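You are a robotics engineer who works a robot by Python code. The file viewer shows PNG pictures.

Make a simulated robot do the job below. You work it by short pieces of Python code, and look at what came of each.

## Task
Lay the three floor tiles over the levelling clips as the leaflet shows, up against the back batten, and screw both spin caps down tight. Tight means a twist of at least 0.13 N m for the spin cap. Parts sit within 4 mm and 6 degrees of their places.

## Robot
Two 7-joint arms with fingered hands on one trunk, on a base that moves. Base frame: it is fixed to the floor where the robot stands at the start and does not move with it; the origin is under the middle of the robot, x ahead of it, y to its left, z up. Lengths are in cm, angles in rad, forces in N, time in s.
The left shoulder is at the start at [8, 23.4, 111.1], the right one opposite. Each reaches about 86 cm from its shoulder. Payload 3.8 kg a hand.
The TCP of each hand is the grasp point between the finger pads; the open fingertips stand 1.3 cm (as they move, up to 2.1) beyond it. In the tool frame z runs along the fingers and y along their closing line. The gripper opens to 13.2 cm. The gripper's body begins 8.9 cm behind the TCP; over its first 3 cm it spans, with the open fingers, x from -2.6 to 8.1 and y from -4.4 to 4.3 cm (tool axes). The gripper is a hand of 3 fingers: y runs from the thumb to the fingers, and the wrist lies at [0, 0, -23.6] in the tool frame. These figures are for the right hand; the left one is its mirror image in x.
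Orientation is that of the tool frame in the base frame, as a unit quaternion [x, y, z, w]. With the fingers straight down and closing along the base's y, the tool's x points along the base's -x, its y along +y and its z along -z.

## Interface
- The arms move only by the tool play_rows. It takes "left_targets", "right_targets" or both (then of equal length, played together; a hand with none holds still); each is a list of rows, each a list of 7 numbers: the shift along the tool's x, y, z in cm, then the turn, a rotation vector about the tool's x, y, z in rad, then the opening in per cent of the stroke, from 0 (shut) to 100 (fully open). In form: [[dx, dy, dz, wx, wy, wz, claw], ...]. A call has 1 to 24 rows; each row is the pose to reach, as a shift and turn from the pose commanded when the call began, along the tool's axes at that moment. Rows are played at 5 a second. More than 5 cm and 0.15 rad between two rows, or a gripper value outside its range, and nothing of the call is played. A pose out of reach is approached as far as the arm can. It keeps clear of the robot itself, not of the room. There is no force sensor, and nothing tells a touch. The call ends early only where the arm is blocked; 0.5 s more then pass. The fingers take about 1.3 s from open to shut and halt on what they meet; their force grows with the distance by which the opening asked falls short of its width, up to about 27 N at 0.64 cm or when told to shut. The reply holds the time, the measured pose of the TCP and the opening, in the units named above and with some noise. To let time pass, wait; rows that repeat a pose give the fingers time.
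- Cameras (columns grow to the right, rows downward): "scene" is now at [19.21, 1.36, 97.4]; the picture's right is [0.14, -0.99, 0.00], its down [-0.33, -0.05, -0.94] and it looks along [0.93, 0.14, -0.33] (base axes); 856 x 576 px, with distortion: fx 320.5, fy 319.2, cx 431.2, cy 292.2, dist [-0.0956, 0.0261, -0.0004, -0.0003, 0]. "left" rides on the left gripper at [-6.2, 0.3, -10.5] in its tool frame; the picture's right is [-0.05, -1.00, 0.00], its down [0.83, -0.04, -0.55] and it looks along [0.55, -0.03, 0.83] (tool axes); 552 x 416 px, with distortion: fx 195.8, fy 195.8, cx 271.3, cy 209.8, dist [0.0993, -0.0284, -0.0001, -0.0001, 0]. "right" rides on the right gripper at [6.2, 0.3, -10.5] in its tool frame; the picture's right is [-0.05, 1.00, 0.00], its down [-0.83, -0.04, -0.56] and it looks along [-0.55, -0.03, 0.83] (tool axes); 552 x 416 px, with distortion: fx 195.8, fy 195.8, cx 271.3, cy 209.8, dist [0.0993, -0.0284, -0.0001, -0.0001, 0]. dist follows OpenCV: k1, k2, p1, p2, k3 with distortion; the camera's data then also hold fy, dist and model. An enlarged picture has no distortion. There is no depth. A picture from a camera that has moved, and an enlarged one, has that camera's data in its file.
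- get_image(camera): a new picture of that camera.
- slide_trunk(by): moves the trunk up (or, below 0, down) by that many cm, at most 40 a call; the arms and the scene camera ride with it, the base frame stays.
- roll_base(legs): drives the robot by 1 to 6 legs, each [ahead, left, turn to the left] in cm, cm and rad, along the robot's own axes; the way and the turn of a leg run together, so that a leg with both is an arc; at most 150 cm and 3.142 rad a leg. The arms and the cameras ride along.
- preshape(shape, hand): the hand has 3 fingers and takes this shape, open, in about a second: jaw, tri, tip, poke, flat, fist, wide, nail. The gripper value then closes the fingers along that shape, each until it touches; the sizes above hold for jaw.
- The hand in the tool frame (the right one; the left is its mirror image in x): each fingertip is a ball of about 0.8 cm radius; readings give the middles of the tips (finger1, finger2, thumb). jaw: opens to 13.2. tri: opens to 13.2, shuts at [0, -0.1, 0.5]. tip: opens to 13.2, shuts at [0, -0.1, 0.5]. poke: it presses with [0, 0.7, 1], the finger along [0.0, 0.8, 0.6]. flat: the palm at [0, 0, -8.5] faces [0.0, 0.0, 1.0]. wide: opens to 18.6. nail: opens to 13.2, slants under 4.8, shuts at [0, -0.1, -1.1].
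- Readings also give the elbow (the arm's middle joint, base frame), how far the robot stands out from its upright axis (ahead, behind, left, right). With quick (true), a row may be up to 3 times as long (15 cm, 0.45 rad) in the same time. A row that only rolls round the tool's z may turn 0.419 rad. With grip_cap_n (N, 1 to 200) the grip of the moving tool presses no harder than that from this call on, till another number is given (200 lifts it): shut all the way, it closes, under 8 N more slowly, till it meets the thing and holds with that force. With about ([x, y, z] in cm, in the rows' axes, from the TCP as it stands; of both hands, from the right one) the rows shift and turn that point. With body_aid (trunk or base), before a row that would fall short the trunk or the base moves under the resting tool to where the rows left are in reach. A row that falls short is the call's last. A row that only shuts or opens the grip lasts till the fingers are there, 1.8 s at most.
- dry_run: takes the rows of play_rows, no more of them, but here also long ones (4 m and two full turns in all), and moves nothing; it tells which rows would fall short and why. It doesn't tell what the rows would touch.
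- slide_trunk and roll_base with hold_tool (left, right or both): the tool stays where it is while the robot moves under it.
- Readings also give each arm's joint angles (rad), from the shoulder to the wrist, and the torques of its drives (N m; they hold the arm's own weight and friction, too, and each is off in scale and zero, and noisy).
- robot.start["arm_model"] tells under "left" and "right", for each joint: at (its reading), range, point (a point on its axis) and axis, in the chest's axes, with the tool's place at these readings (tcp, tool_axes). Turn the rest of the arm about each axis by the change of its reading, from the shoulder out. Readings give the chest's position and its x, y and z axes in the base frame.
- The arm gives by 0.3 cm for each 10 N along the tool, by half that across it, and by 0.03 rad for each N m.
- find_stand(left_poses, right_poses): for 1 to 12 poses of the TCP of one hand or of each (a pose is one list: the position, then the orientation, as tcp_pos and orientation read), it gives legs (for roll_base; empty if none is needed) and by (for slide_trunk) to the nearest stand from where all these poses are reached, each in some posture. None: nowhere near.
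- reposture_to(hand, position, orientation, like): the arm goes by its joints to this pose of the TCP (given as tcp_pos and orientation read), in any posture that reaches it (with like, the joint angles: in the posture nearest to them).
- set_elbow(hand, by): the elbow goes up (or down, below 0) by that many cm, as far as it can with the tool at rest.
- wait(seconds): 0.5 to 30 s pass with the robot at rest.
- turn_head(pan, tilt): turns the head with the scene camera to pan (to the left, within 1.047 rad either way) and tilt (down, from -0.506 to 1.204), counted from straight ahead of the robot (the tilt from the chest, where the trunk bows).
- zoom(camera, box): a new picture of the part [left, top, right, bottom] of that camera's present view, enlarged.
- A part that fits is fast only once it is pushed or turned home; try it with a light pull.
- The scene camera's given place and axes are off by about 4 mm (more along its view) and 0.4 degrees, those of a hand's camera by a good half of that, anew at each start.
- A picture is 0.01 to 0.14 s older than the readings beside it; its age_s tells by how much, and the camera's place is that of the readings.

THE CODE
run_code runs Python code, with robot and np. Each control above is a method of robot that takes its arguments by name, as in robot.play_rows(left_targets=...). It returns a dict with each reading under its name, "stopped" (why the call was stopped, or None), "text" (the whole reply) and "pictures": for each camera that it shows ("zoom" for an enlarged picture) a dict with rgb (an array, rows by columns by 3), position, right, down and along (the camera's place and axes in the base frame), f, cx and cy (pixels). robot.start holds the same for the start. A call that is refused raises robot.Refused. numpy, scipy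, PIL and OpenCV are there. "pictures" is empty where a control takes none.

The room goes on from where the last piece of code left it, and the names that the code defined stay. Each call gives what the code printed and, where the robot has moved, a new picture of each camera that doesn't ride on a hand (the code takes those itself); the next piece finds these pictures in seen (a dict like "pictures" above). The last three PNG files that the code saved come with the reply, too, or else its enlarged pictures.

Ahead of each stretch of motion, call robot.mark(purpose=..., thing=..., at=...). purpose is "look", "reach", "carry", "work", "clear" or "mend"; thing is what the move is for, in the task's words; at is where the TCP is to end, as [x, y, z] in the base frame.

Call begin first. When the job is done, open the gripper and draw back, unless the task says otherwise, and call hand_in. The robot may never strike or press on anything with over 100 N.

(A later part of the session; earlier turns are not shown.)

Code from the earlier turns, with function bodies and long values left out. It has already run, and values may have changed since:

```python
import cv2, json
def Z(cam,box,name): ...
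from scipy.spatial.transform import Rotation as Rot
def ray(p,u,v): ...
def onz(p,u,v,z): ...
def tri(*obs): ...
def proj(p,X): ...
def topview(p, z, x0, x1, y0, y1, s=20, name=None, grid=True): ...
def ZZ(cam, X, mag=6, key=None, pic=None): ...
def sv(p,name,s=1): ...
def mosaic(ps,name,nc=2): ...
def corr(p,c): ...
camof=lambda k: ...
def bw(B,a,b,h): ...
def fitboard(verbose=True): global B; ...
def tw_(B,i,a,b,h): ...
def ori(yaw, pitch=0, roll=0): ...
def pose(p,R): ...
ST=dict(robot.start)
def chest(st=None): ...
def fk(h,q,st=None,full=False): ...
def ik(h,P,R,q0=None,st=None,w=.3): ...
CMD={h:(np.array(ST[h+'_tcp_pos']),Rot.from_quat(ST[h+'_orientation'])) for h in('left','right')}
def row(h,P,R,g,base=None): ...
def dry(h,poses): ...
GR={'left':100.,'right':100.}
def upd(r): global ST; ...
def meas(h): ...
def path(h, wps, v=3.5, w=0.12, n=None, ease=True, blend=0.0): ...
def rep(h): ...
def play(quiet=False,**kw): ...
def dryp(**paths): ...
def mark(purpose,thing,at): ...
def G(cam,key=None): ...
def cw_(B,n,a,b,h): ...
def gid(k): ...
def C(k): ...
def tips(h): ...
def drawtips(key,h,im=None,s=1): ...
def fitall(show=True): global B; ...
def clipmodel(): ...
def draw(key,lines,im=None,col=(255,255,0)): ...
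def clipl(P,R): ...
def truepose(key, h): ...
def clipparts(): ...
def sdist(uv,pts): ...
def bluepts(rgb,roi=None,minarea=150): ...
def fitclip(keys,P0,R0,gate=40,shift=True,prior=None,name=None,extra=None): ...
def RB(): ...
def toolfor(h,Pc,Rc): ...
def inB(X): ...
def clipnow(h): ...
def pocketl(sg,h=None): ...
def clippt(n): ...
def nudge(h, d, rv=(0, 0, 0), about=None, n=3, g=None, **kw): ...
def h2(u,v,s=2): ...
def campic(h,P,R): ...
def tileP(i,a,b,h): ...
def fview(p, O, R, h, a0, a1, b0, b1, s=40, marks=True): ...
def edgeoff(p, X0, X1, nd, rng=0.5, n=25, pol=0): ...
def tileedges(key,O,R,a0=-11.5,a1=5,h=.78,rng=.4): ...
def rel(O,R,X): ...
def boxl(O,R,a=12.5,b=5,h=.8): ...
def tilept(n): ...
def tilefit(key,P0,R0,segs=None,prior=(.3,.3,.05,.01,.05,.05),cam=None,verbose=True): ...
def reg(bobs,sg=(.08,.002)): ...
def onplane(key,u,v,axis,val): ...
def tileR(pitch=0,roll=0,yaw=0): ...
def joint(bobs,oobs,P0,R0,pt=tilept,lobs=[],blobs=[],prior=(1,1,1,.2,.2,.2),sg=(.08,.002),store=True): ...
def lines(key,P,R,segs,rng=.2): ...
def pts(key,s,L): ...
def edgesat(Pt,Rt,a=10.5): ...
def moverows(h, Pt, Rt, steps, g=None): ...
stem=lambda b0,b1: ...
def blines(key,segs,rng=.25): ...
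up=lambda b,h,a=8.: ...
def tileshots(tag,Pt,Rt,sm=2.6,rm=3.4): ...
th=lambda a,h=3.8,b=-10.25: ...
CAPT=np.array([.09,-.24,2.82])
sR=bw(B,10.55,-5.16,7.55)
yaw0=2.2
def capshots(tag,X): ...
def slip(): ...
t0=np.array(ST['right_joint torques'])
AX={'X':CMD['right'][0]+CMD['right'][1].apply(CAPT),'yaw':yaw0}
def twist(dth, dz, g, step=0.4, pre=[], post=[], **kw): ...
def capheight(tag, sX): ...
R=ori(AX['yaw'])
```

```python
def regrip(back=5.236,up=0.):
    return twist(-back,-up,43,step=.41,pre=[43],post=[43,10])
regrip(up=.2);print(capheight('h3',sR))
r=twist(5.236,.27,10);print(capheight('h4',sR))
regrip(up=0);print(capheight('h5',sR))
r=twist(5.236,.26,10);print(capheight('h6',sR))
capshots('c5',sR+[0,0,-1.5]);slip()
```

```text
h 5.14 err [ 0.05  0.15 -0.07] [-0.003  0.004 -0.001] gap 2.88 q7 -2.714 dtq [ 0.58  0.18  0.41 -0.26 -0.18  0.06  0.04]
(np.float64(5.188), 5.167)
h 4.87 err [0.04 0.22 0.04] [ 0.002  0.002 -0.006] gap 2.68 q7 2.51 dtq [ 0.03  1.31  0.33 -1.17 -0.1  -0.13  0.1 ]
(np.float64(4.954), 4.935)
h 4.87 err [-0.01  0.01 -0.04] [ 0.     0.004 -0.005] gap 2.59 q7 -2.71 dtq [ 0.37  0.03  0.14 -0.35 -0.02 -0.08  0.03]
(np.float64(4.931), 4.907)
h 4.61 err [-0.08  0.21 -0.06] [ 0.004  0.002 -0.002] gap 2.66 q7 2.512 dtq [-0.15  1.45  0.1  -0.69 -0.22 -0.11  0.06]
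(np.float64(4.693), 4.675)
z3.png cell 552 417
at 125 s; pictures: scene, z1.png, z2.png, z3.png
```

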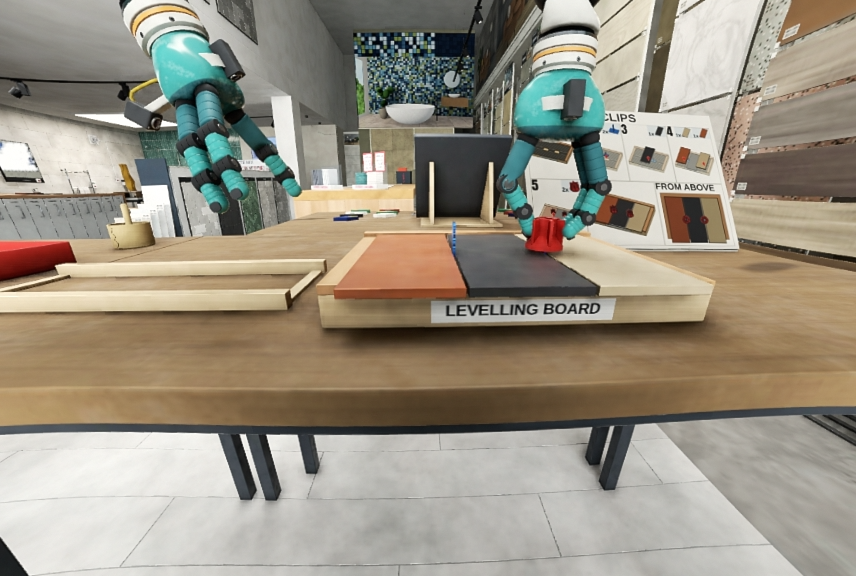

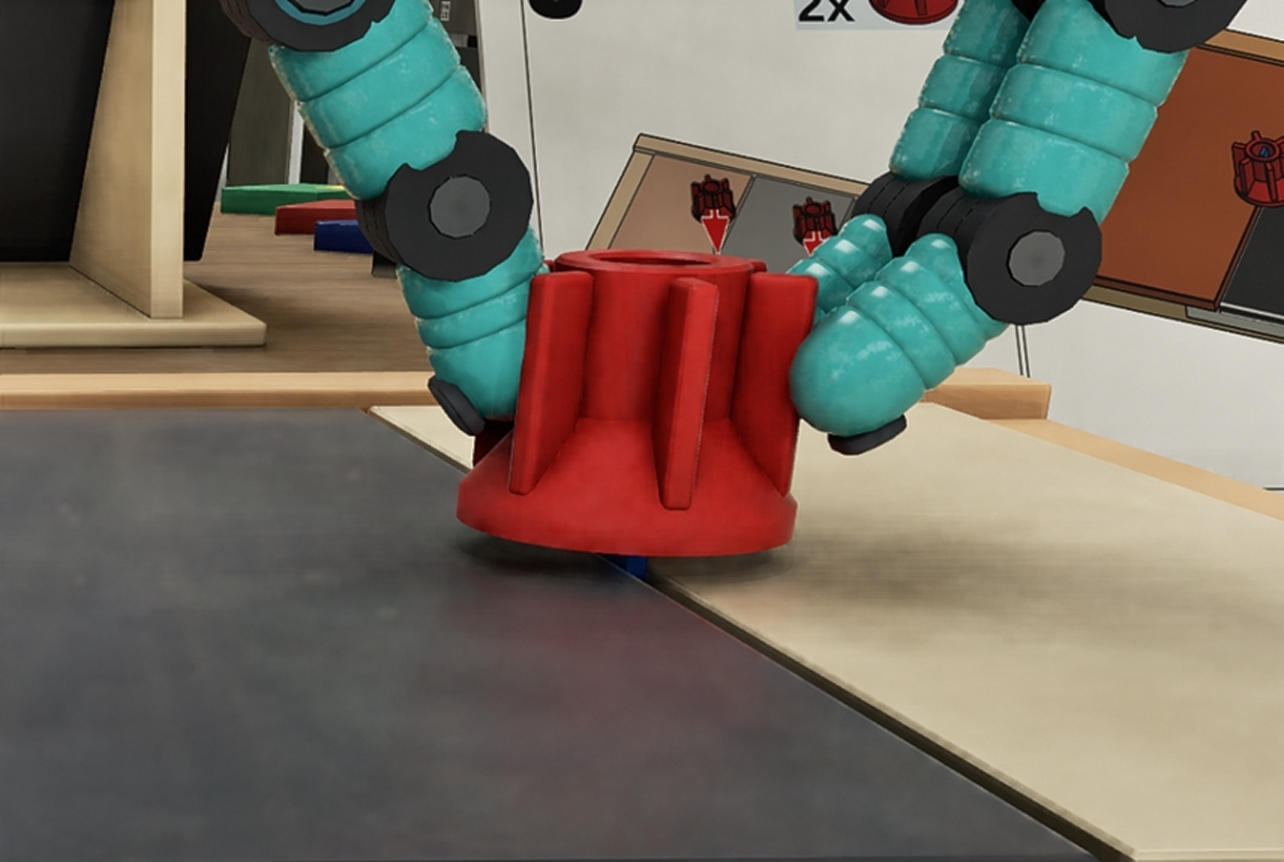

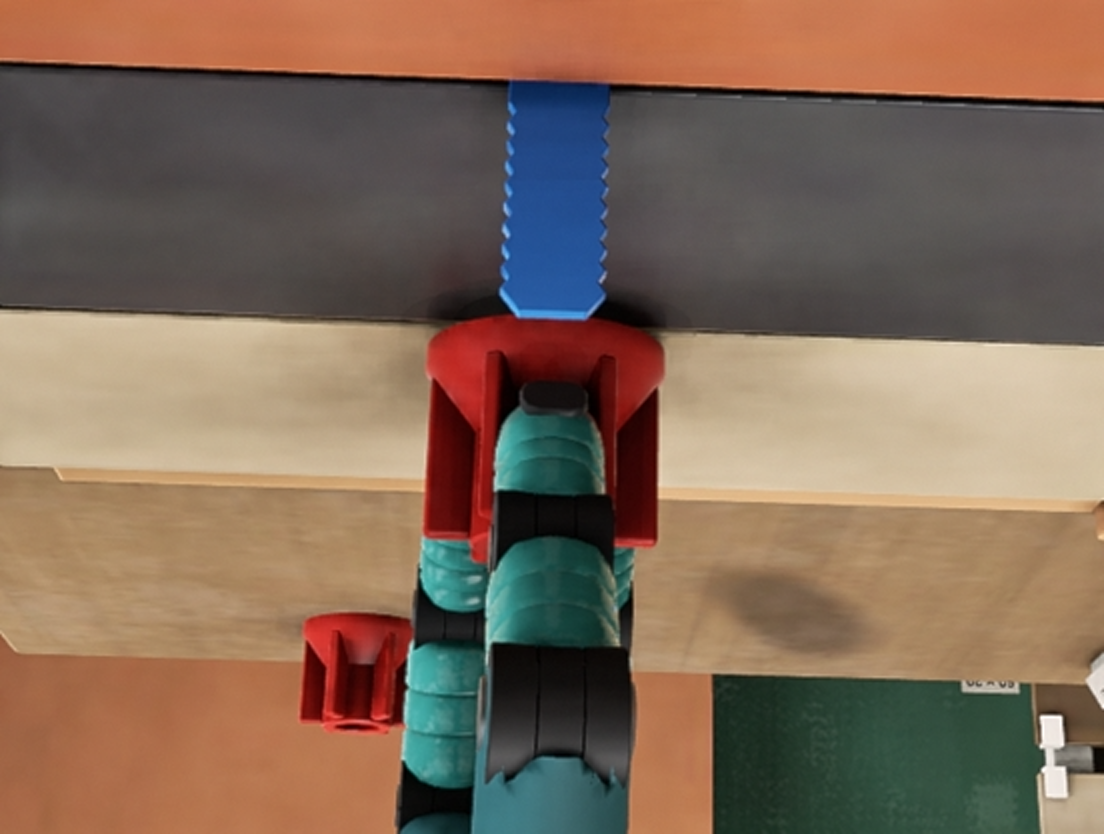

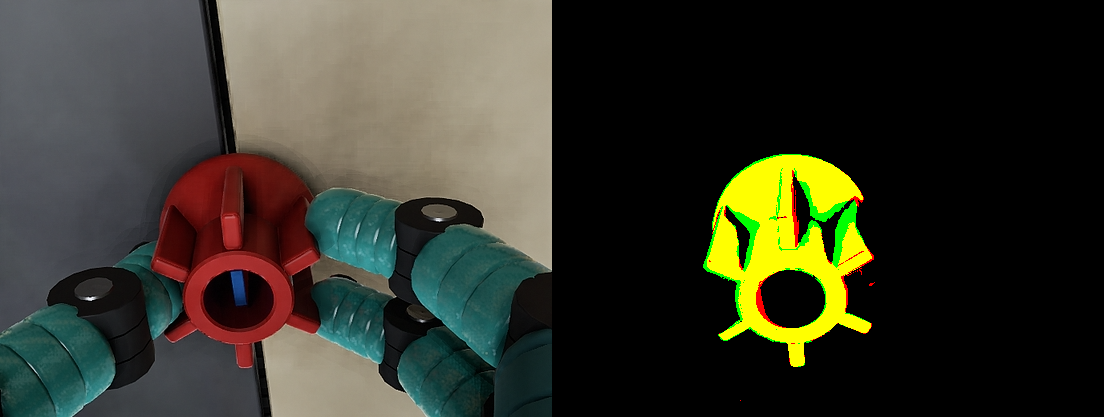

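```python
regrip()
r=twist(5.236,.25,10);hh=capheight('h7',sR);print(hh)
if ST['right_joint torques'][6]<.26:
    regrip()
    r=twist(2.8,.13,10);print(capheight('h8',sR))
capshots('c6',sR+[0,0,-1.5]);slip()
```

```text
h 4.61 err [-0.03 -0.02 -0.11] [-0.001  0.007  0.004] gap 2.71 q7 -2.719 dtq [ 0.64  0.32  0.24 -0.4  -0.13  0.11  0.01]
h 4.36 err [ 0.05  0.2  -0.07] [-0.     0.004 -0.004] gap 2.58 q7 2.512 dtq [ 1.83  1.24  0.75 -0.78 -0.25 -0.16  0.03]
(np.float64(4.452), 4.425)
h 4.36 err [-0.24  0.27 -0.04] [ 0.001  0.002 -0.001] gap 2.7 q7 -2.714 dtq [ 0.48  0.2   0.49 -0.52 -0.27 -0.01  0.  ]
h 4.23 err [-0.04  0.15 -0.05] [ 0.004  0.005 -0.003] gap 2.54 q7 0.075 dtq [ 0.48  1.09  0.3  -1.6  -0.71 -0.05  0.05]
(np.float64(4.322), 4.3)
z3.png cell 552 417
at 141 s; pictures: scene, z1.png, z2.png, z3.png
```

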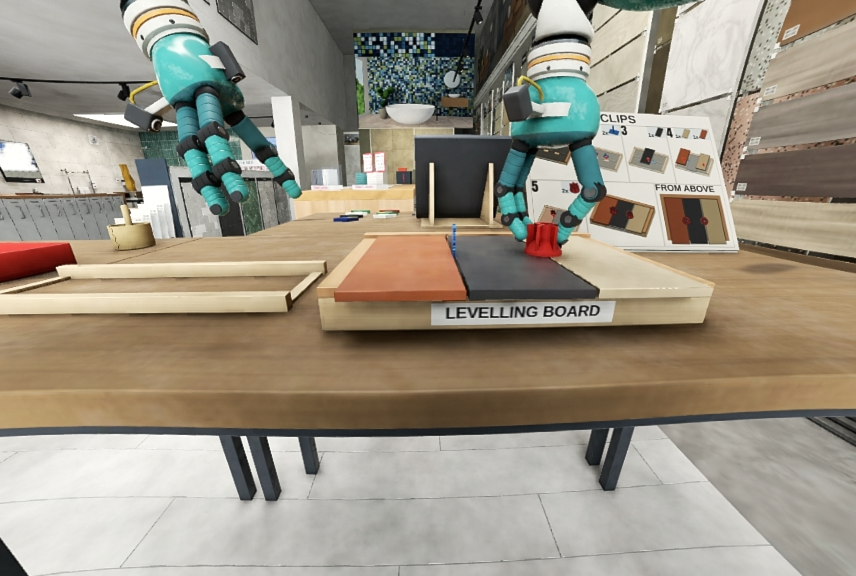

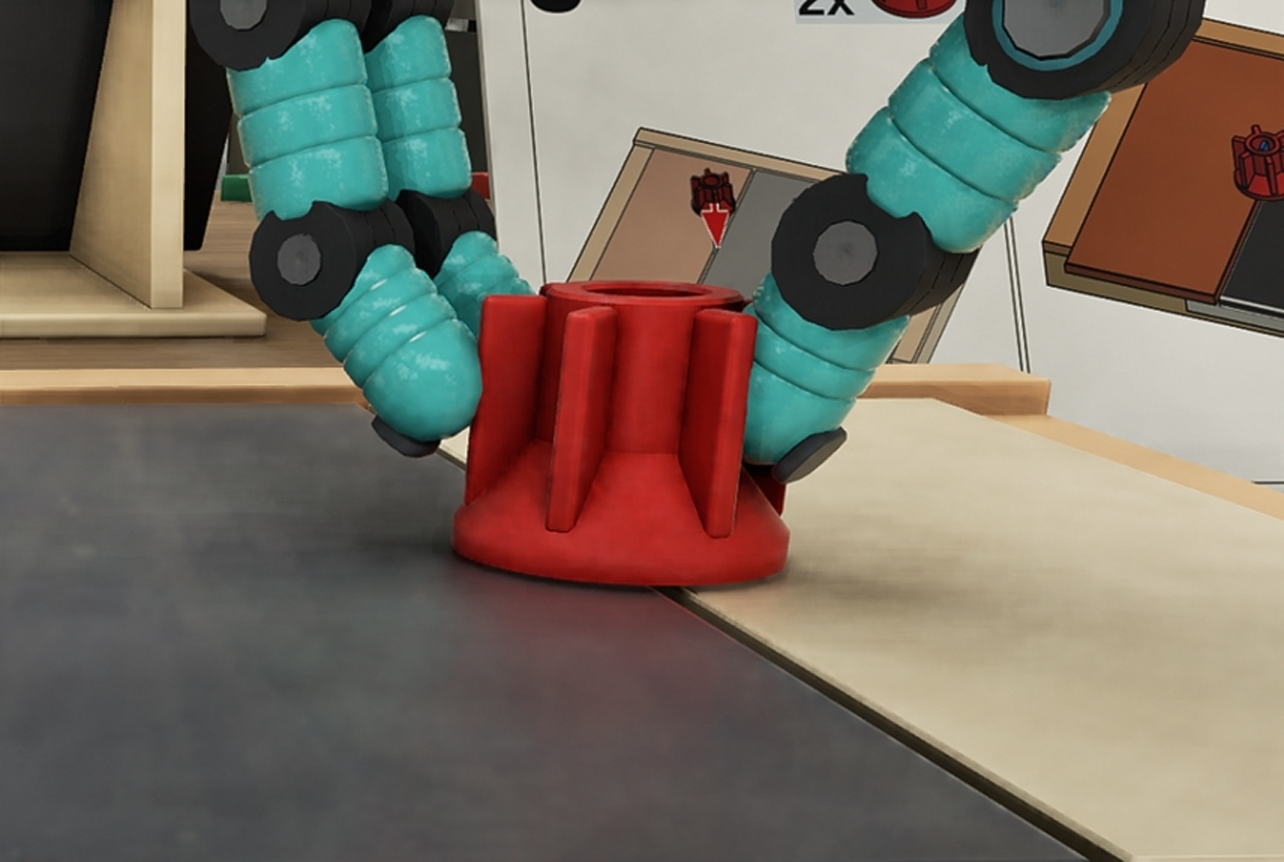

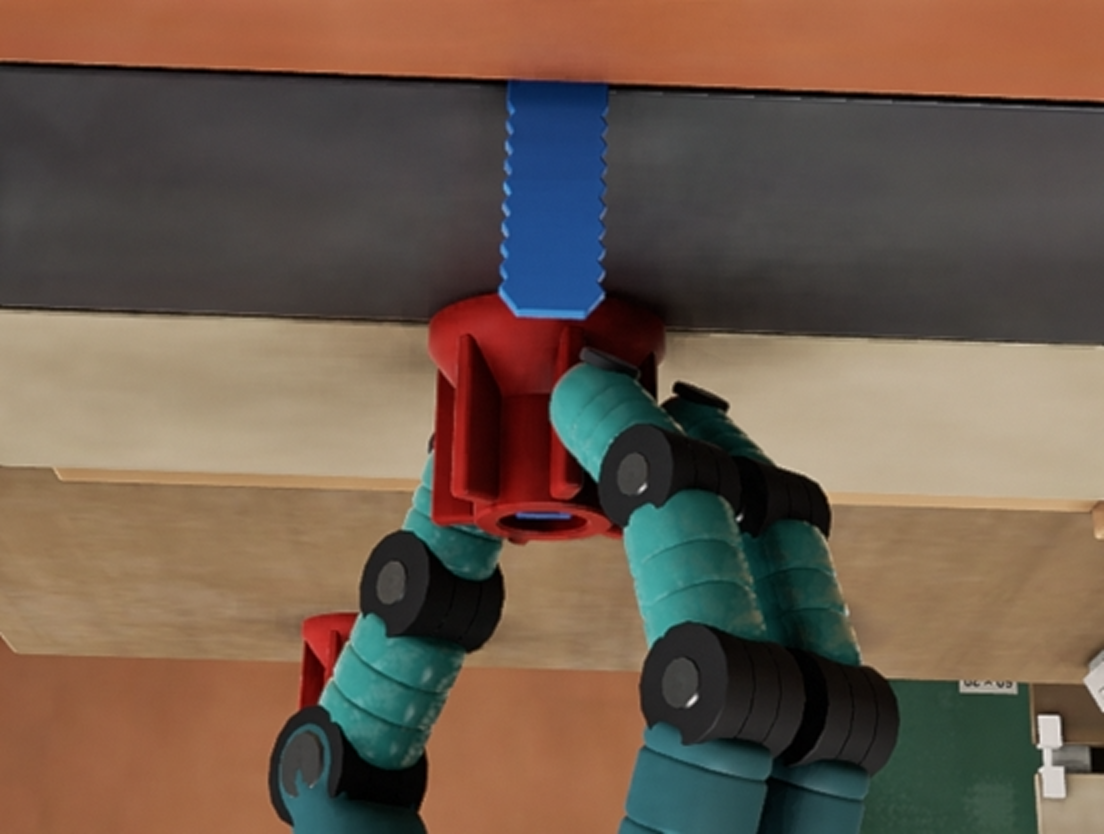

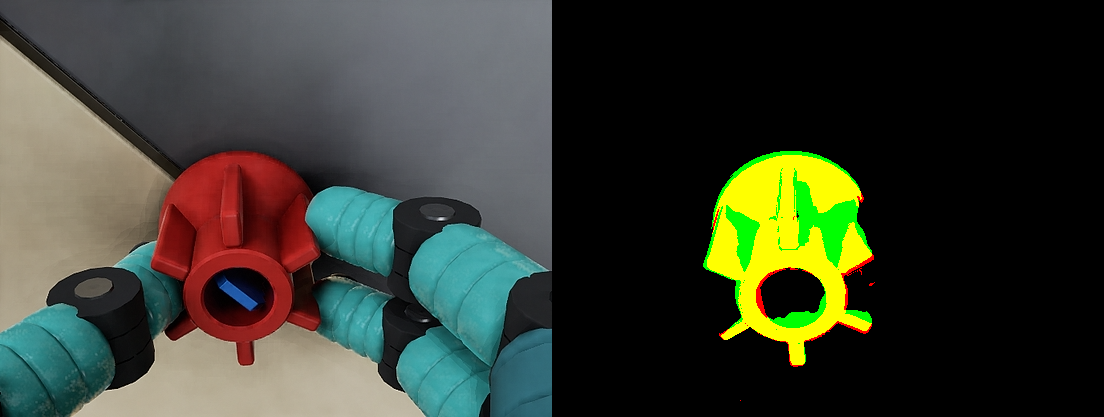

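```python
def tighten(stop=.23,step=.4,qmax=2.85):
    while ST['right_joint angles'][6]+step<qmax:
        twist(step,step*.045,10,step=.2)
        if ST['right_joint torques'][6]>stop: return True
    return False
print(tighten(),ST['right_joint torques'][6],capheight('h9',sR))
capshots('c7',sR+[0,0,-1.5]);slip()
```

```text
h 4.21 err [-0.12  0.13 -0.18] [0.    0.004 0.001] gap 2.54 q7 0.468 dtq [ 0.7   1.01 -0.41 -0.67 -0.52 -0.44 -0.05]
h 4.19 err [-0.24  0.24 -0.03] [ 0.004  0.005 -0.001] gap 2.58 q7 0.867 dtq [-0.2   1.44 -0.06 -0.31 -0.28 -0.27  0.08]
h 4.18 err [-0.08  0.18 -0.01] [-0.001  0.002  0.001] gap 2.58 q7 1.267 dtq [-0.19  1.55 -0.13 -0.94 -0.32 -0.21  0.05]
h 4.16 err [0.06 0.1  0.02] [0.001 0.003 0.003] gap 2.64 q7 1.665 dtq [-0.15  1.24  0.09 -0.41 -0.34  0.06  0.13]
h 4.14 err [-0.45  0.09 -0.17] [-0.002  0.006  0.005] gap 2.23 q7 2.072 dtq [ 1.16  2.93  0.66 -3.22 -2.37  1.5   0.23]
True 0.32 (np.float64(4.217), 4.196)
z3.png cell 552 417
at 146 s; pictures: scene, z1.png, z2.png, z3.png
```

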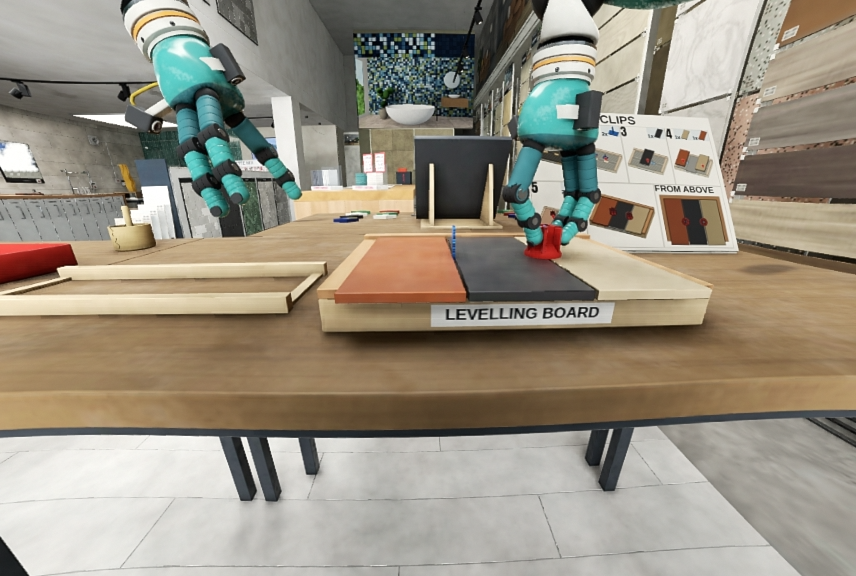

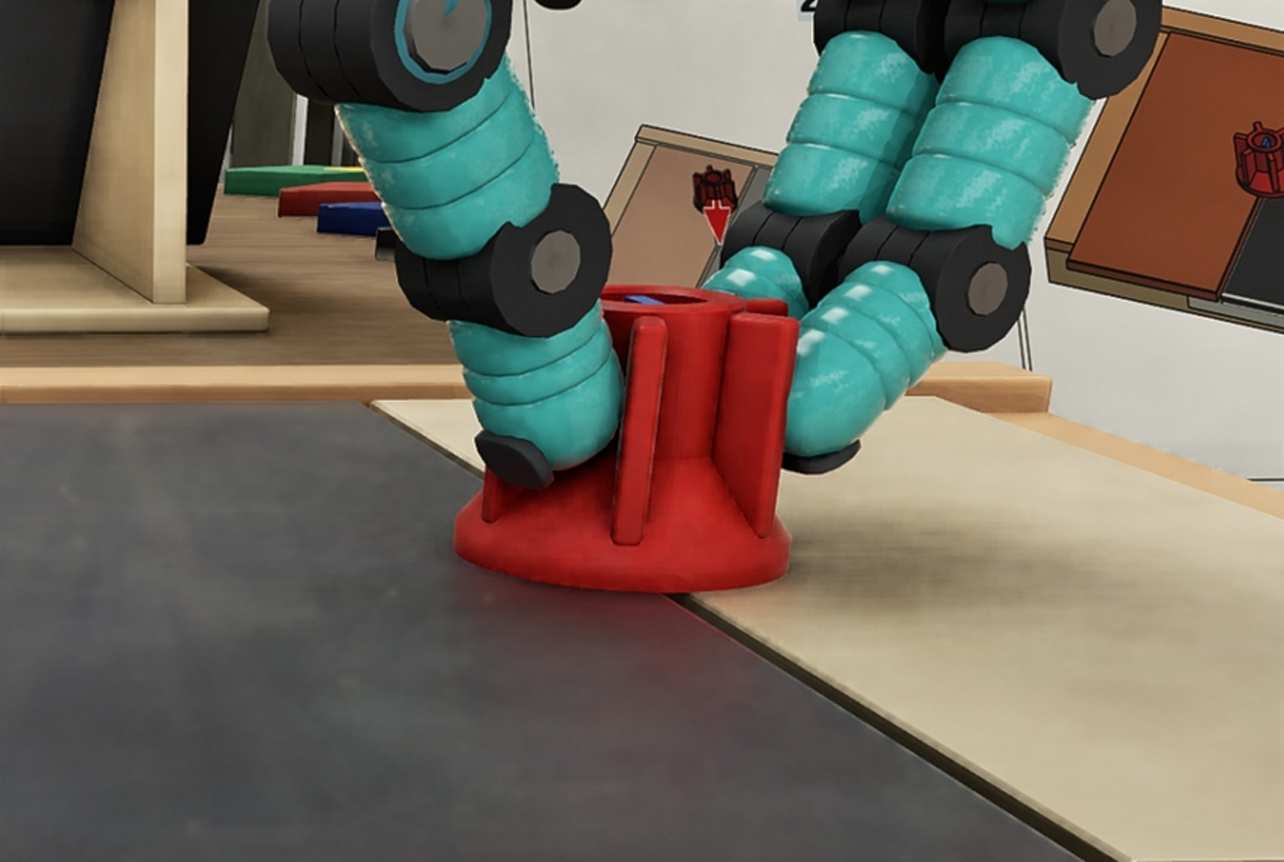

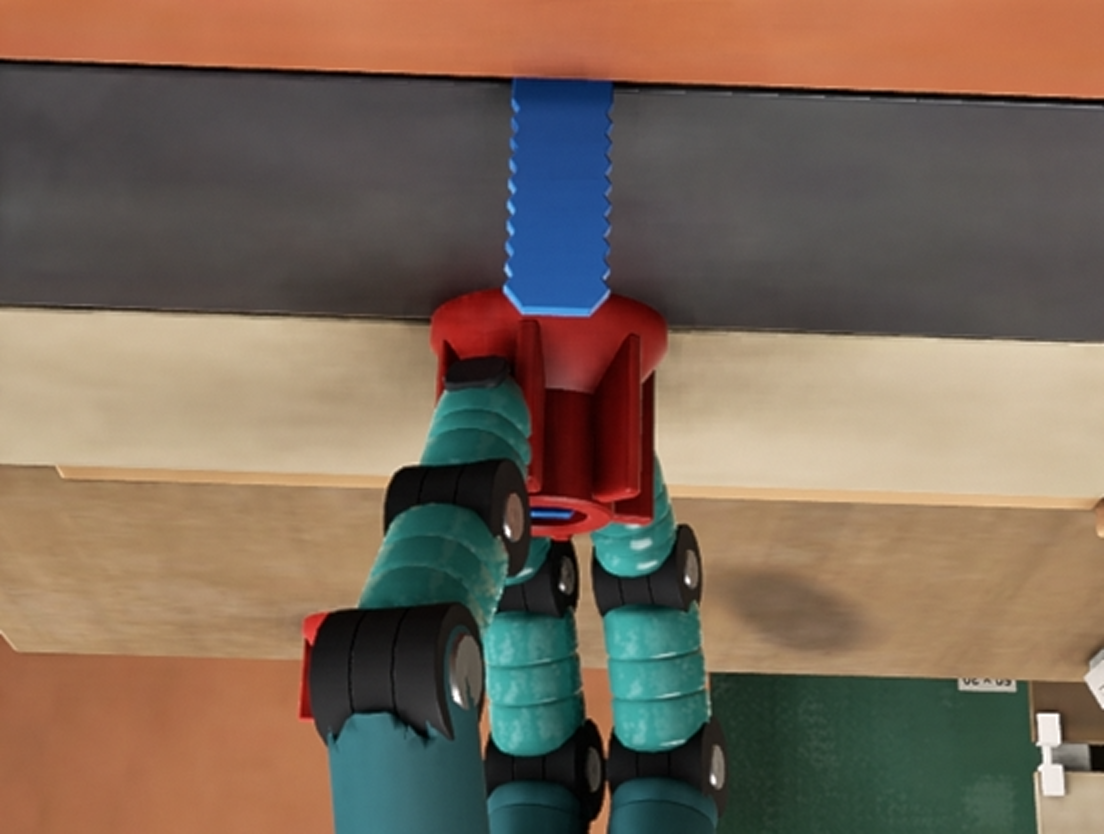

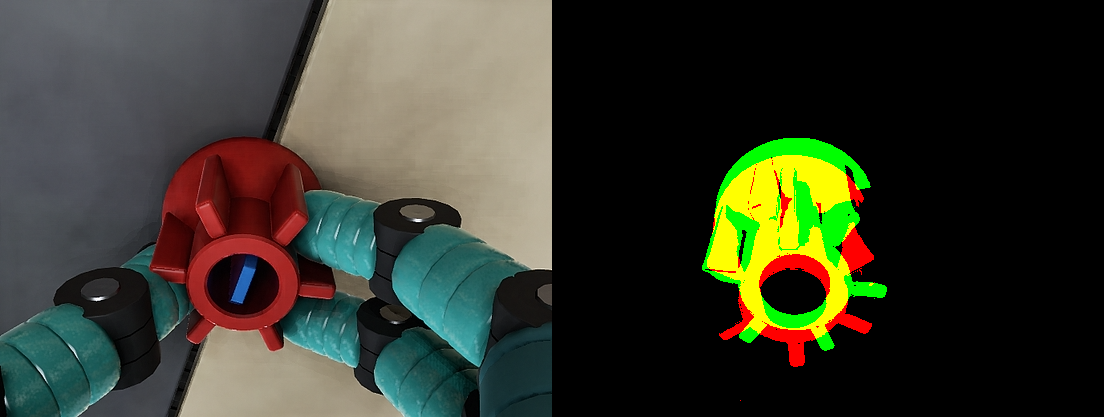

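```python
def capview(key,X,yaw=0,name=None,s=70):
    im=fview(C(key),X,Rot.from_euler('z',yaw),3.4,-3,3,-3,3,s)
    if name: sv(im,name)
    return im
def ribphase(key,X,h=3.36):
    # middle of the cap's top and the ribs' angle (world, mod 60 deg) from the bright rib tops
    p=C(key);best=None
    g=cv2.GaussianBlur(p['rgb'].astype(np.float32),(0,0),.8)
    def samp(P): 
        uv=proj(p,P).astype(np.float32);return cv2.remap(g,uv[None,:,0],uv[None,:,1],cv2.INTER_LINEAR)[0]
    th=np.linspace(0,2*np.pi,72,endpoint=False);E=np.stack([np.cos(th),np.sin(th),0*th],1)
    for dx in np.arange(-.7,.71,.025):
        for dy in np.arange(-.7,.71,.025):
            c=X+[dx,dy,3.5];v=np.minimum(samp(c+.88*E)[:,0]-samp(c+.70*E)[:,0],60).mean()
            if best is None or v>best[0]: best=(v,c)
    return best[1]
b=ZZ('right',meas('right')[0],3,'r_c8')
Xc=bw(B,10.55,-5.16,4.17);c=ribphase('r_c8',Xc);print(inB(c).round(2))
capview('r_c8',c-[0,0,3.5],AX['yaw'],'z1.png',100);print(AX['yaw'],inB(AX['X']))
```

```text
[10.33 -4.99  7.67]
-2.5999999999999996 [10.69 -5.21  4.14]
at 146 s; pictures: z1.png
```

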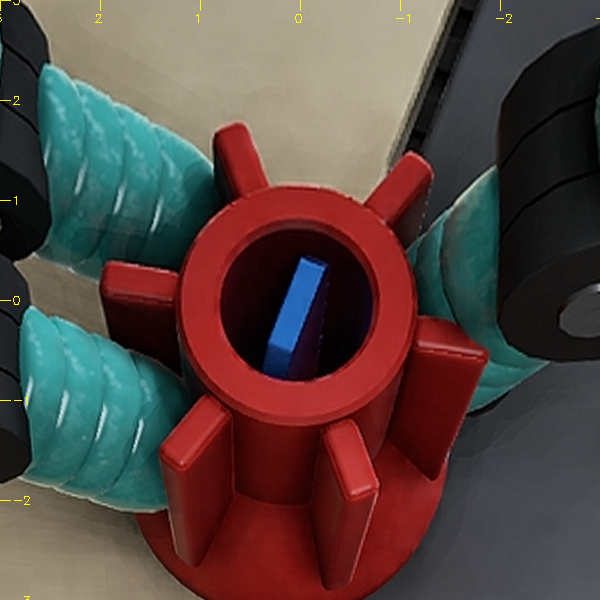

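```python
twist(-.34,0,43,pre=[43],post=[43]);tz=[ST['right_joint torques'][6]]
twist(0,0,10,post=[10],grip_cap_n=200);tz.append(ST['right_joint torques'][6])
ref=robot.zoom(camera='right',box=[180,100,380,250])['pictures']['zoom']
sc0=ZZ('scene',sR+[0,0,-1.5],6,'s_c9')
for i in range(6):
    twist(.05,0,10)
    if ST['right_joint torques'][6]>.39: break
print(tz,ST['right_joint torques'])
sc1=ZZ('scene',sR+[0,0,-1.5],6,'s_c10');mosaic([sc0,sc1],'z1.png',1);slip()
```

```text
h 4.14 err [ 0.    0.17 -0.06] [0.001 0.003 0.009] gap 5.65 q7 1.721 dtq [ 0.62  1.01  0.33  0.22  0.07 -0.1   0.06]
h 4.14 err [-0.01  0.2  -0.11] [0.002 0.001 0.003] gap 2.7 q7 1.726 dtq [ 0.6   1.21  0.54 -0.66 -0.37 -0.22 -0.01]
h 4.14 err [-0.    0.2  -0.09] [-0.001  0.002  0.003] gap 2.59 q7 1.778 dtq [ 1.01  1.12  1.12 -0.8  -0.4   0.11  0.11]
h 4.14 err [-0.    0.16 -0.09] [-0.002 -0.001  0.009] gap 2.53 q7 1.82 dtq [ 1.78  1.77  0.79 -2.05 -0.84 -0.01  0.22]
h 4.14 err [-0.36  0.07 -0.06] [-0.     0.006  0.005] gap 2.26 q7 1.878 dtq [ 3.26  2.16  1.42 -3.4  -2.15  1.3   0.05]
h 4.14 err [-0.4   0.08 -0.06] [-0.008  0.012  0.008] gap 2.16 q7 1.925 dtq [ 2.41  3.32  1.13 -3.4  -2.3   1.5   0.15]
h 4.14 err [-0.36  0.1  -0.08] [0.    0.006 0.009] gap 2.15 q7 1.977 dtq [ 2.74  3.27  0.82 -3.22 -2.31  1.43  0.21]
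h 4.14 err [-0.36  0.12 -0.08] [-0.006  0.005  0.013] gap 2.16 q7 2.025 dtq [ 2.67  2.3   1.64 -3.14 -2.24  1.51  0.25]
[0.15, 0.08] [18.29, 6.34, 7.43, -3.77, -2.12, 1.44, 0.34]
z1.png cell 856 575
z3.png cell 552 417
at 152 s; pictures: scene, z1.png, z3.png
```

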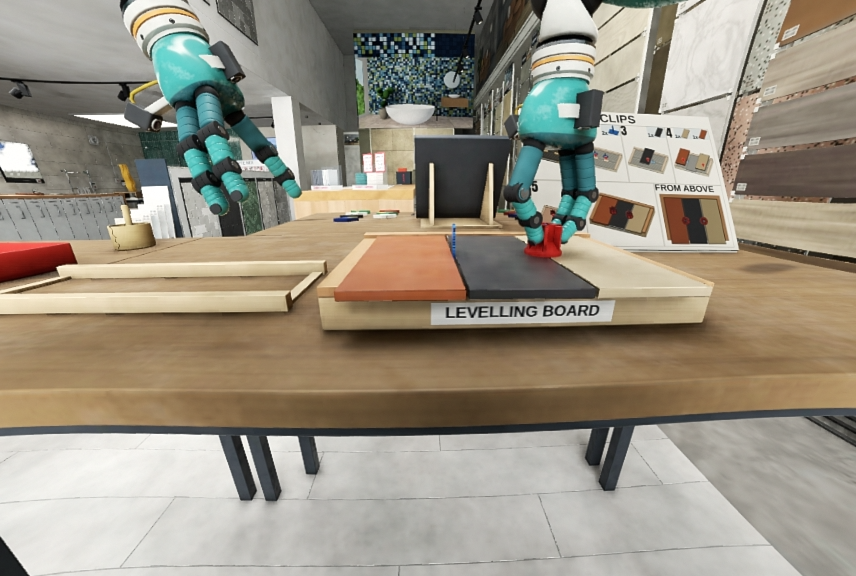

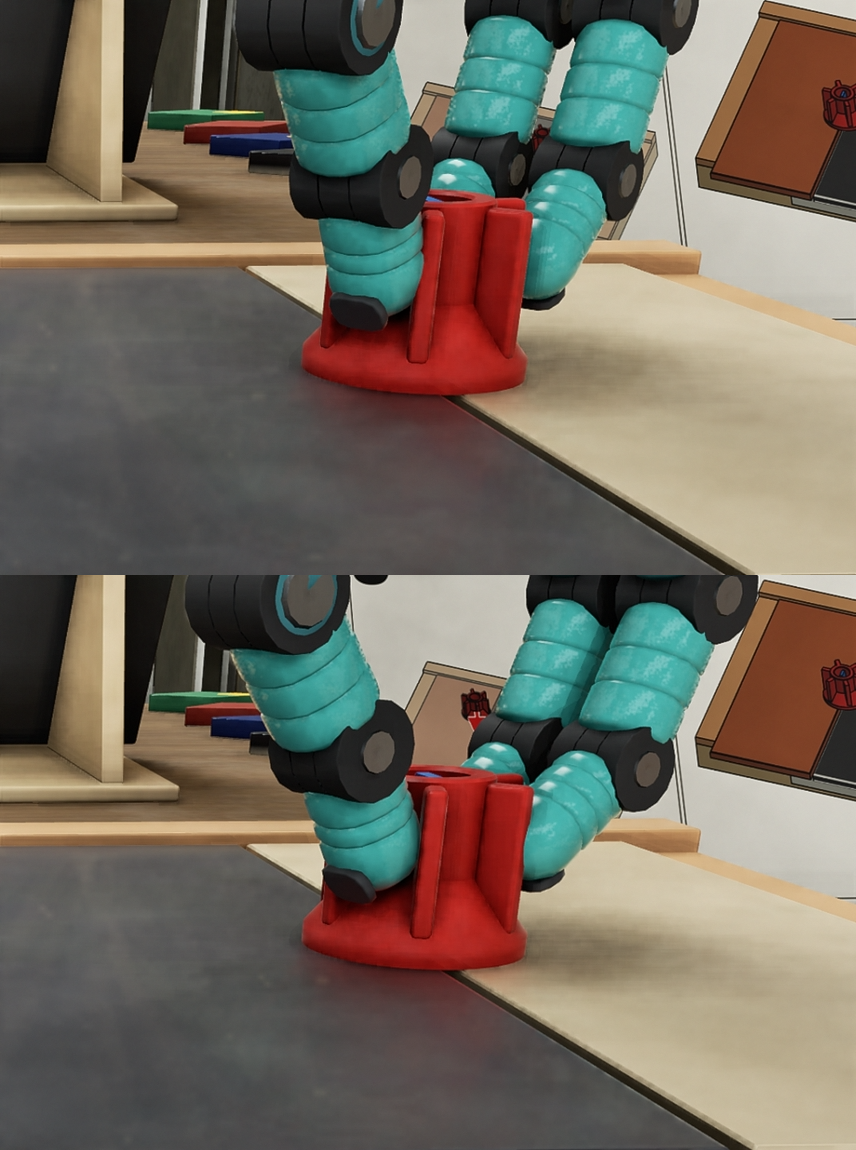

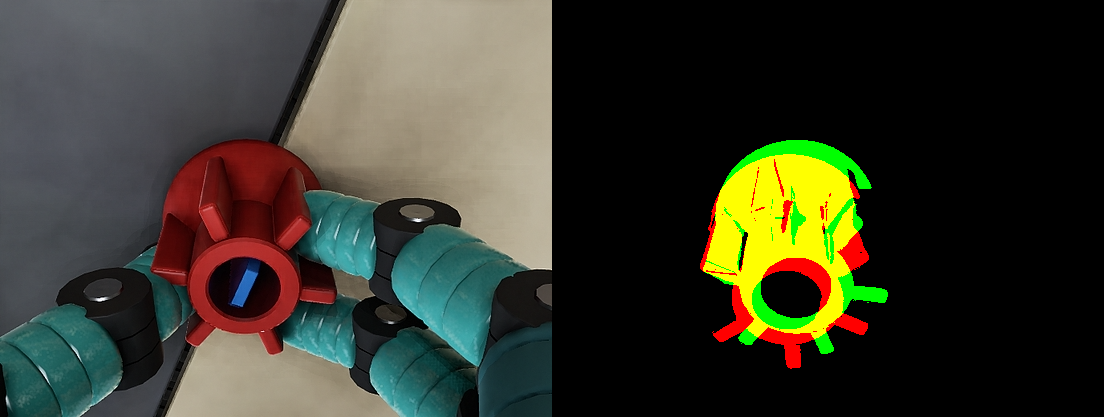

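```python
for i in range(3):
    twist(.05,0,10)
    if ST['right_joint torques'][6]>.40: break
print(ST['right_joint torques'])
sc2=ZZ('scene',sR+[0,0,-1.5],6,'s_c11');mosaic([sc1,sc2],'z1.png',1);slip()
```

```text
h 4.14 err [-0.36  0.13 -0.07] [-0.005  0.005  0.013] gap 2.15 q7 2.077 dtq [ 2.59  2.94  1.43 -3.6  -2.8   1.63  0.28]
h 4.14 err [-0.48  0.17 -0.04] [-0.004  0.009  0.018] gap 2.11 q7 2.121 dtq [ 3.03  2.79  1.2  -3.89 -2.84  1.71  0.4 ]
[18.65, 6.83, 6.99, -4.52, -2.72, 1.64, 0.49]
z1.png cell 856 575
z3.png cell 552 417
at 153 s; pictures: scene, z1.png, z3.png
```

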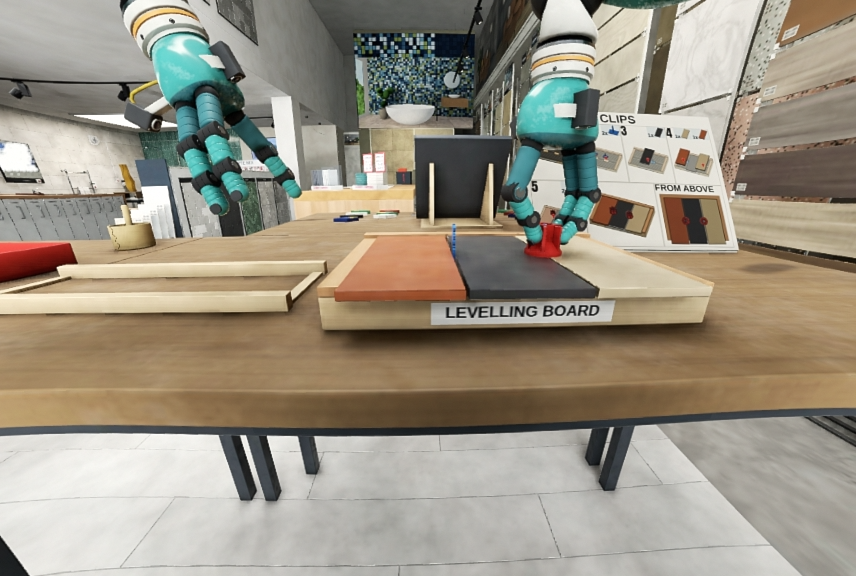

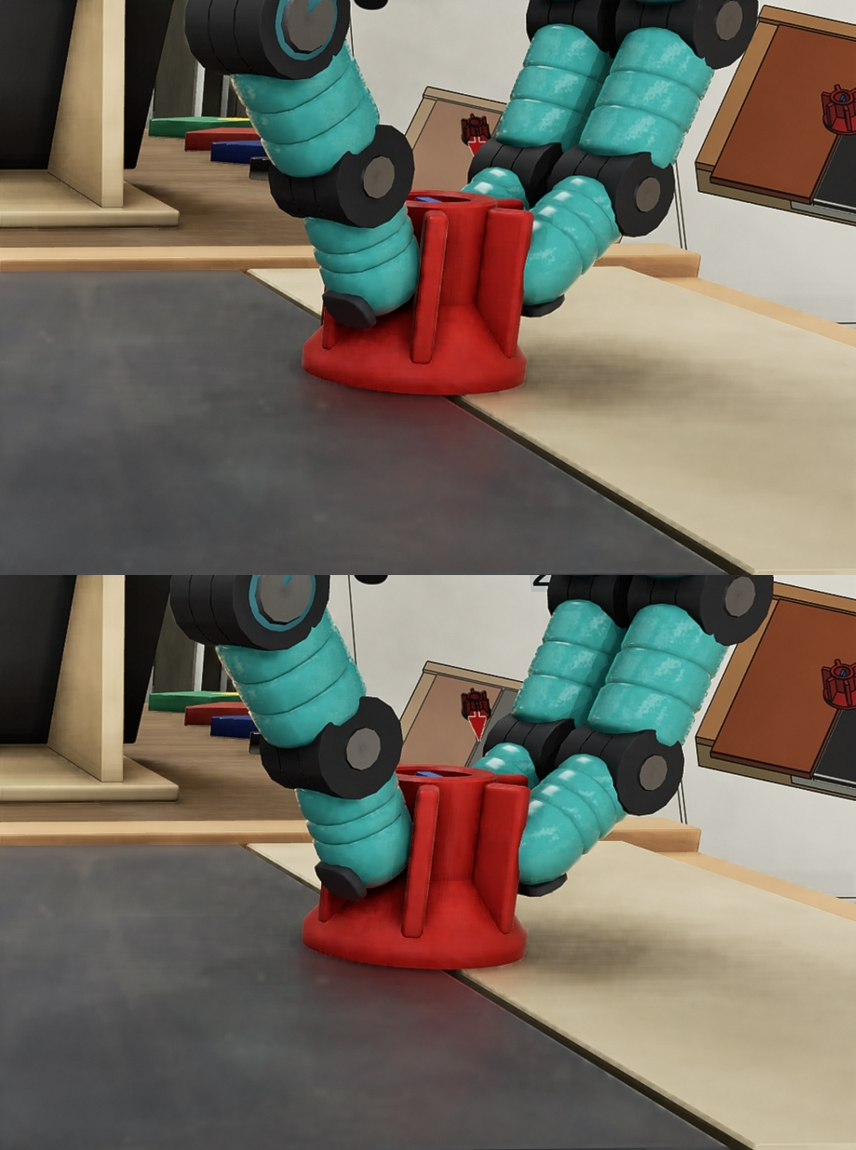

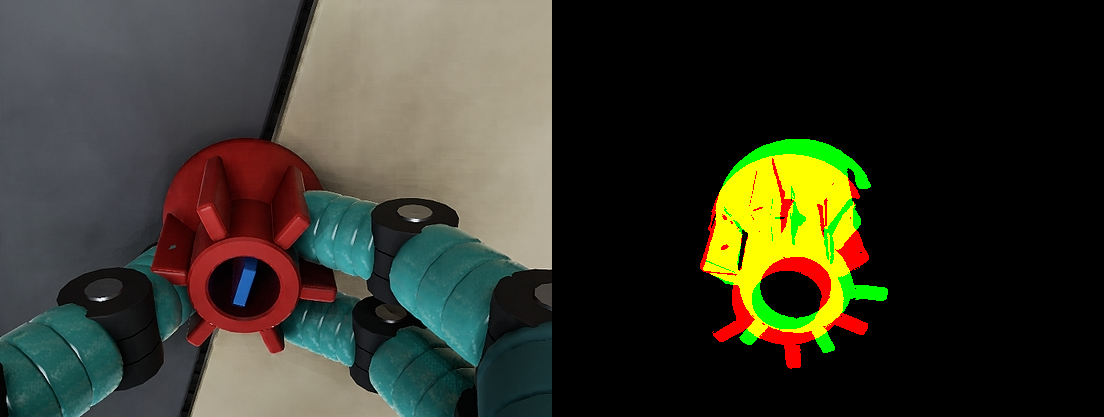

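```python
def vpath(wps,n,blend=.0):
    # vertical tool; wps: (P,yaw,g) with yaw unwrapped
    P0_,R0_=CMD['right'];y0=AX['yaw']
    P=np.array([P0_]+[w[0] for w in wps]);Yw=np.array([y0]+[w[1] for w in wps]);Gg=np.array([GR['right']]+[w[2] for w in wps])
    L=np.maximum(np.linalg.norm(np.diff(P,axis=0),axis=1)/3.6,np.abs(np.diff(Yw))/.3);T=np.r_[0,np.cumsum(L)]
    u=np.arange(1,n+1)/n;a=.2;vm=1/(1-a);u=np.where(u<a,vm*u*u/(2*a),np.where(u>1-a,1-vm*(1-u)**2/(2*a),vm*(u-a/2)))
    out=[]
    for t in u*T[-1]:
        b=max(0,min(blend,t,T[-1]-t));ts=t+b*np.linspace(-1,1,9)
        out.append((np.array([np.interp(ts,T,P[:,k]).mean() for k in range(3)]),float(np.interp(ts,T,Yw).mean()),float(np.interp(t,T,Gg))))
    return out
def vplay(seq,dry=False,**kw):
    P0_,R0_=CMD['right'];y0=AX['yaw']
    rows=[[float(v) for v in R0_.inv().apply(P-P0_)]+[0.,0.,float(y0-y),float(g)] for P,y,g in seq]
    if dry: return robot.dry_run(right_targets=rows)['text'][:300]
    r=upd(robot.play_rows(right_targets=rows,**kw));P,y,g=seq[-1]
    CMD['right']=(np.array(P),ori(y));AX['yaw']=y;GR['right']=g
    if r['stopped'] or 'short' in r['text']: print('STOP',r['stopped'],r['text'][:500])
    rep('right');return r
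P=CMD['right'][0];y=AX['yaw'];print(y)
mark('clear','spin cap',P+[0,0,3.5])
r=vplay([(P,y,46),(P+[0,0,.8],y,48),(P+[0,0,2.2],y,48)])
K2=np.array([58.75,-51.3,B['z']]);HK=K2+[0,0,7.2]
seq=vpath([(P+[0,-2,4.6],y+.25,48),(HK+[0,4,3],.105-.2,48),(HK,.105,48)],19,.7)
print([(inB(p).round(1).tolist(),round(y,2)) for p,y,g in seq]);print(vplay(seq,dry=True))
b=ZZ('scene',sR+[0,0,-1.5],5,'s_c12');sv(b,'z1.png')
```

```text
-2.6599999999999984
right tcp [57.04 -6.32 93.99] err [ 0.1   0.12 -0.13] [0.001 0.002 0.005] gap 6.27 q [2.014, 0.75, -1.286, 1.337, 1.686, -1.642, 2.121]
[([10.6, -5.7, 9.5], -2.63), ([10.5, -6.5, 10.4], -2.53), ([10.3, -8.1, 11.2], -2.39), ([9.9, -10.8, 11.4], -2.21), ([9.5, -13.9, 11.3], -2.03), ([9.1, -16.9, 11.2], -1.84), ([8.8, -20.0, 11.1], -1.66), ([8.4, -23.1, 11.0], -1.47), ([8.0, -26.1, 10.9], -1.29), ([7.6, -29.2, 10.8], -1.1), ([7.2, -32.3, 10.7], -0.92), ([6.8, -35.3, 10.6], -0.74), ([6.4, -38.4, 10.5], -0.55), ([6.0, -41.5, 10.4], -0.37), ([5.7, -44.5, 10.2], -0.19), ([5.3, -47.0, 9.3], -0.05), ([5.0, -48.7, 8.2], 0.04), ([4.8, -49.7, 7.4], 0.09), ([4.8, -50.0, 7.2], 0.1)]
every row is in reach
right fingertips at the last pose, as now bent (base frame): [[57.2, -47.4, 91.6], [59.6, -47.2, 91.6], [59.3, -55.3, 91.7]]
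at 156 s; pictures: scene, z1.png
```

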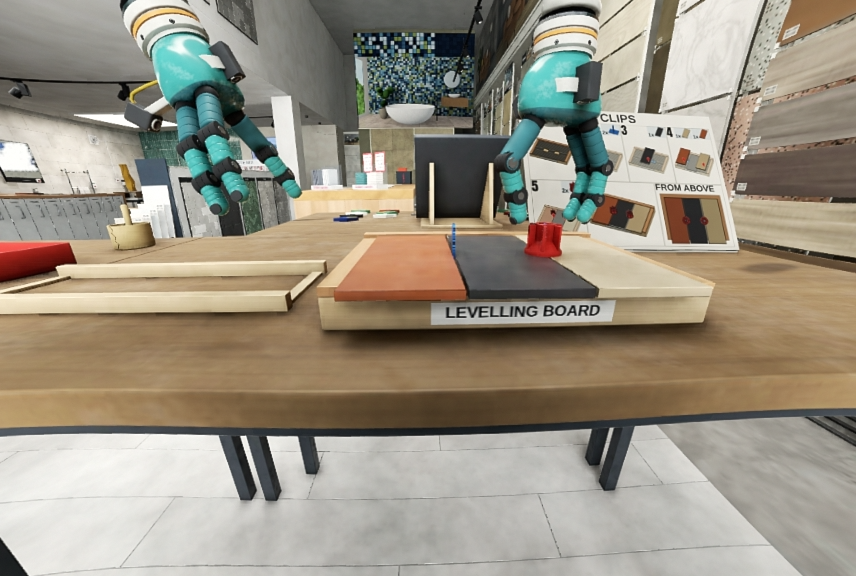

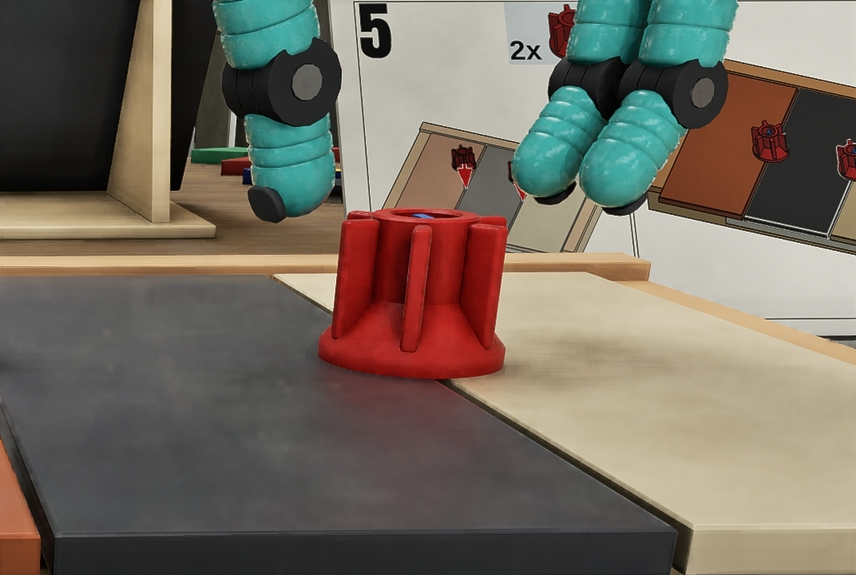

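```python
mark('reach','second spin cap',HK)
r=vplay(seq)
b=ZZ('right',K2+[0,0,2],3.6,'r_k4')
c=ribphase('r_k4',K2);print(c.round(2))
capview('r_k4',c-[0,0,3.5],AX['yaw'],'z1.png',100)
```

```text
Traceback (most recent call last):
  File "code91", line 3, in <module>
    r=vplay(seq)
  File "code90", line 17, in vplay
    r=upd(robot.play_rows(right_targets=rows,**kw));P,y,g=seq[-1]
          ~~~~~~~~~~~~~~~^^^^^^^^^^^^^^^^^^^^^^^^^
Refused: row 4 steps farther than a row can; nothing moved
at 156 s; pictures: scene
```

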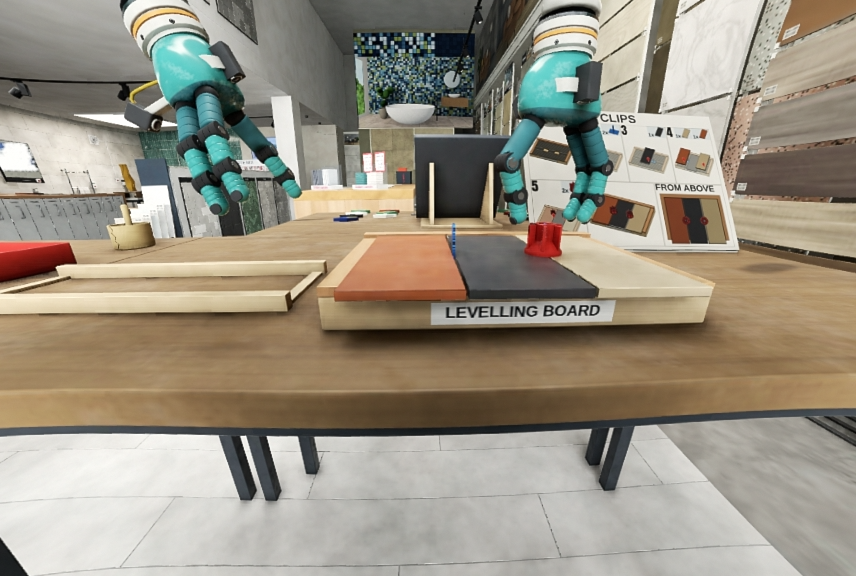

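```python
def even(seq,y1):
    n=len(seq);w=np.ones(n);w[0]=w[-1]=.5;u=np.cumsum(w)/w.sum();y0=AX['yaw']
    return [(p,float(y0+(y1-y0)*x),g) for (p,_,g),x in zip(seq,u)]
seq=even(vpath([(P+[0,-2,4.6],y+.25,48),(HK+[0,4,3],.105-.2,48),(HK,.105,48)],20,.7),.105)
print(np.abs(np.diff([s[1] for s in seq])).max())
r=vplay(seq)
b=ZZ('right',K2+[0,0,2],3.6,'r_k4')
c=ribphase('r_k4',K2);print(c.round(2))
capview('r_k4',c-[0,0,3.5],AX['yaw'],'z1.png',100)
```

```text
0.14552631578947395
right tcp [ 58.97 -51.19  91.98] err [ 0.22  0.11 -0.18] [-0.     0.002  0.001] gap 6.29 q [1.73, 1.34, -1.206, 0.913, 1.656, -1.63, -1.695]
[ 58.65 -51.42  88.46]
at 160 s; pictures: scene, z1.png
```

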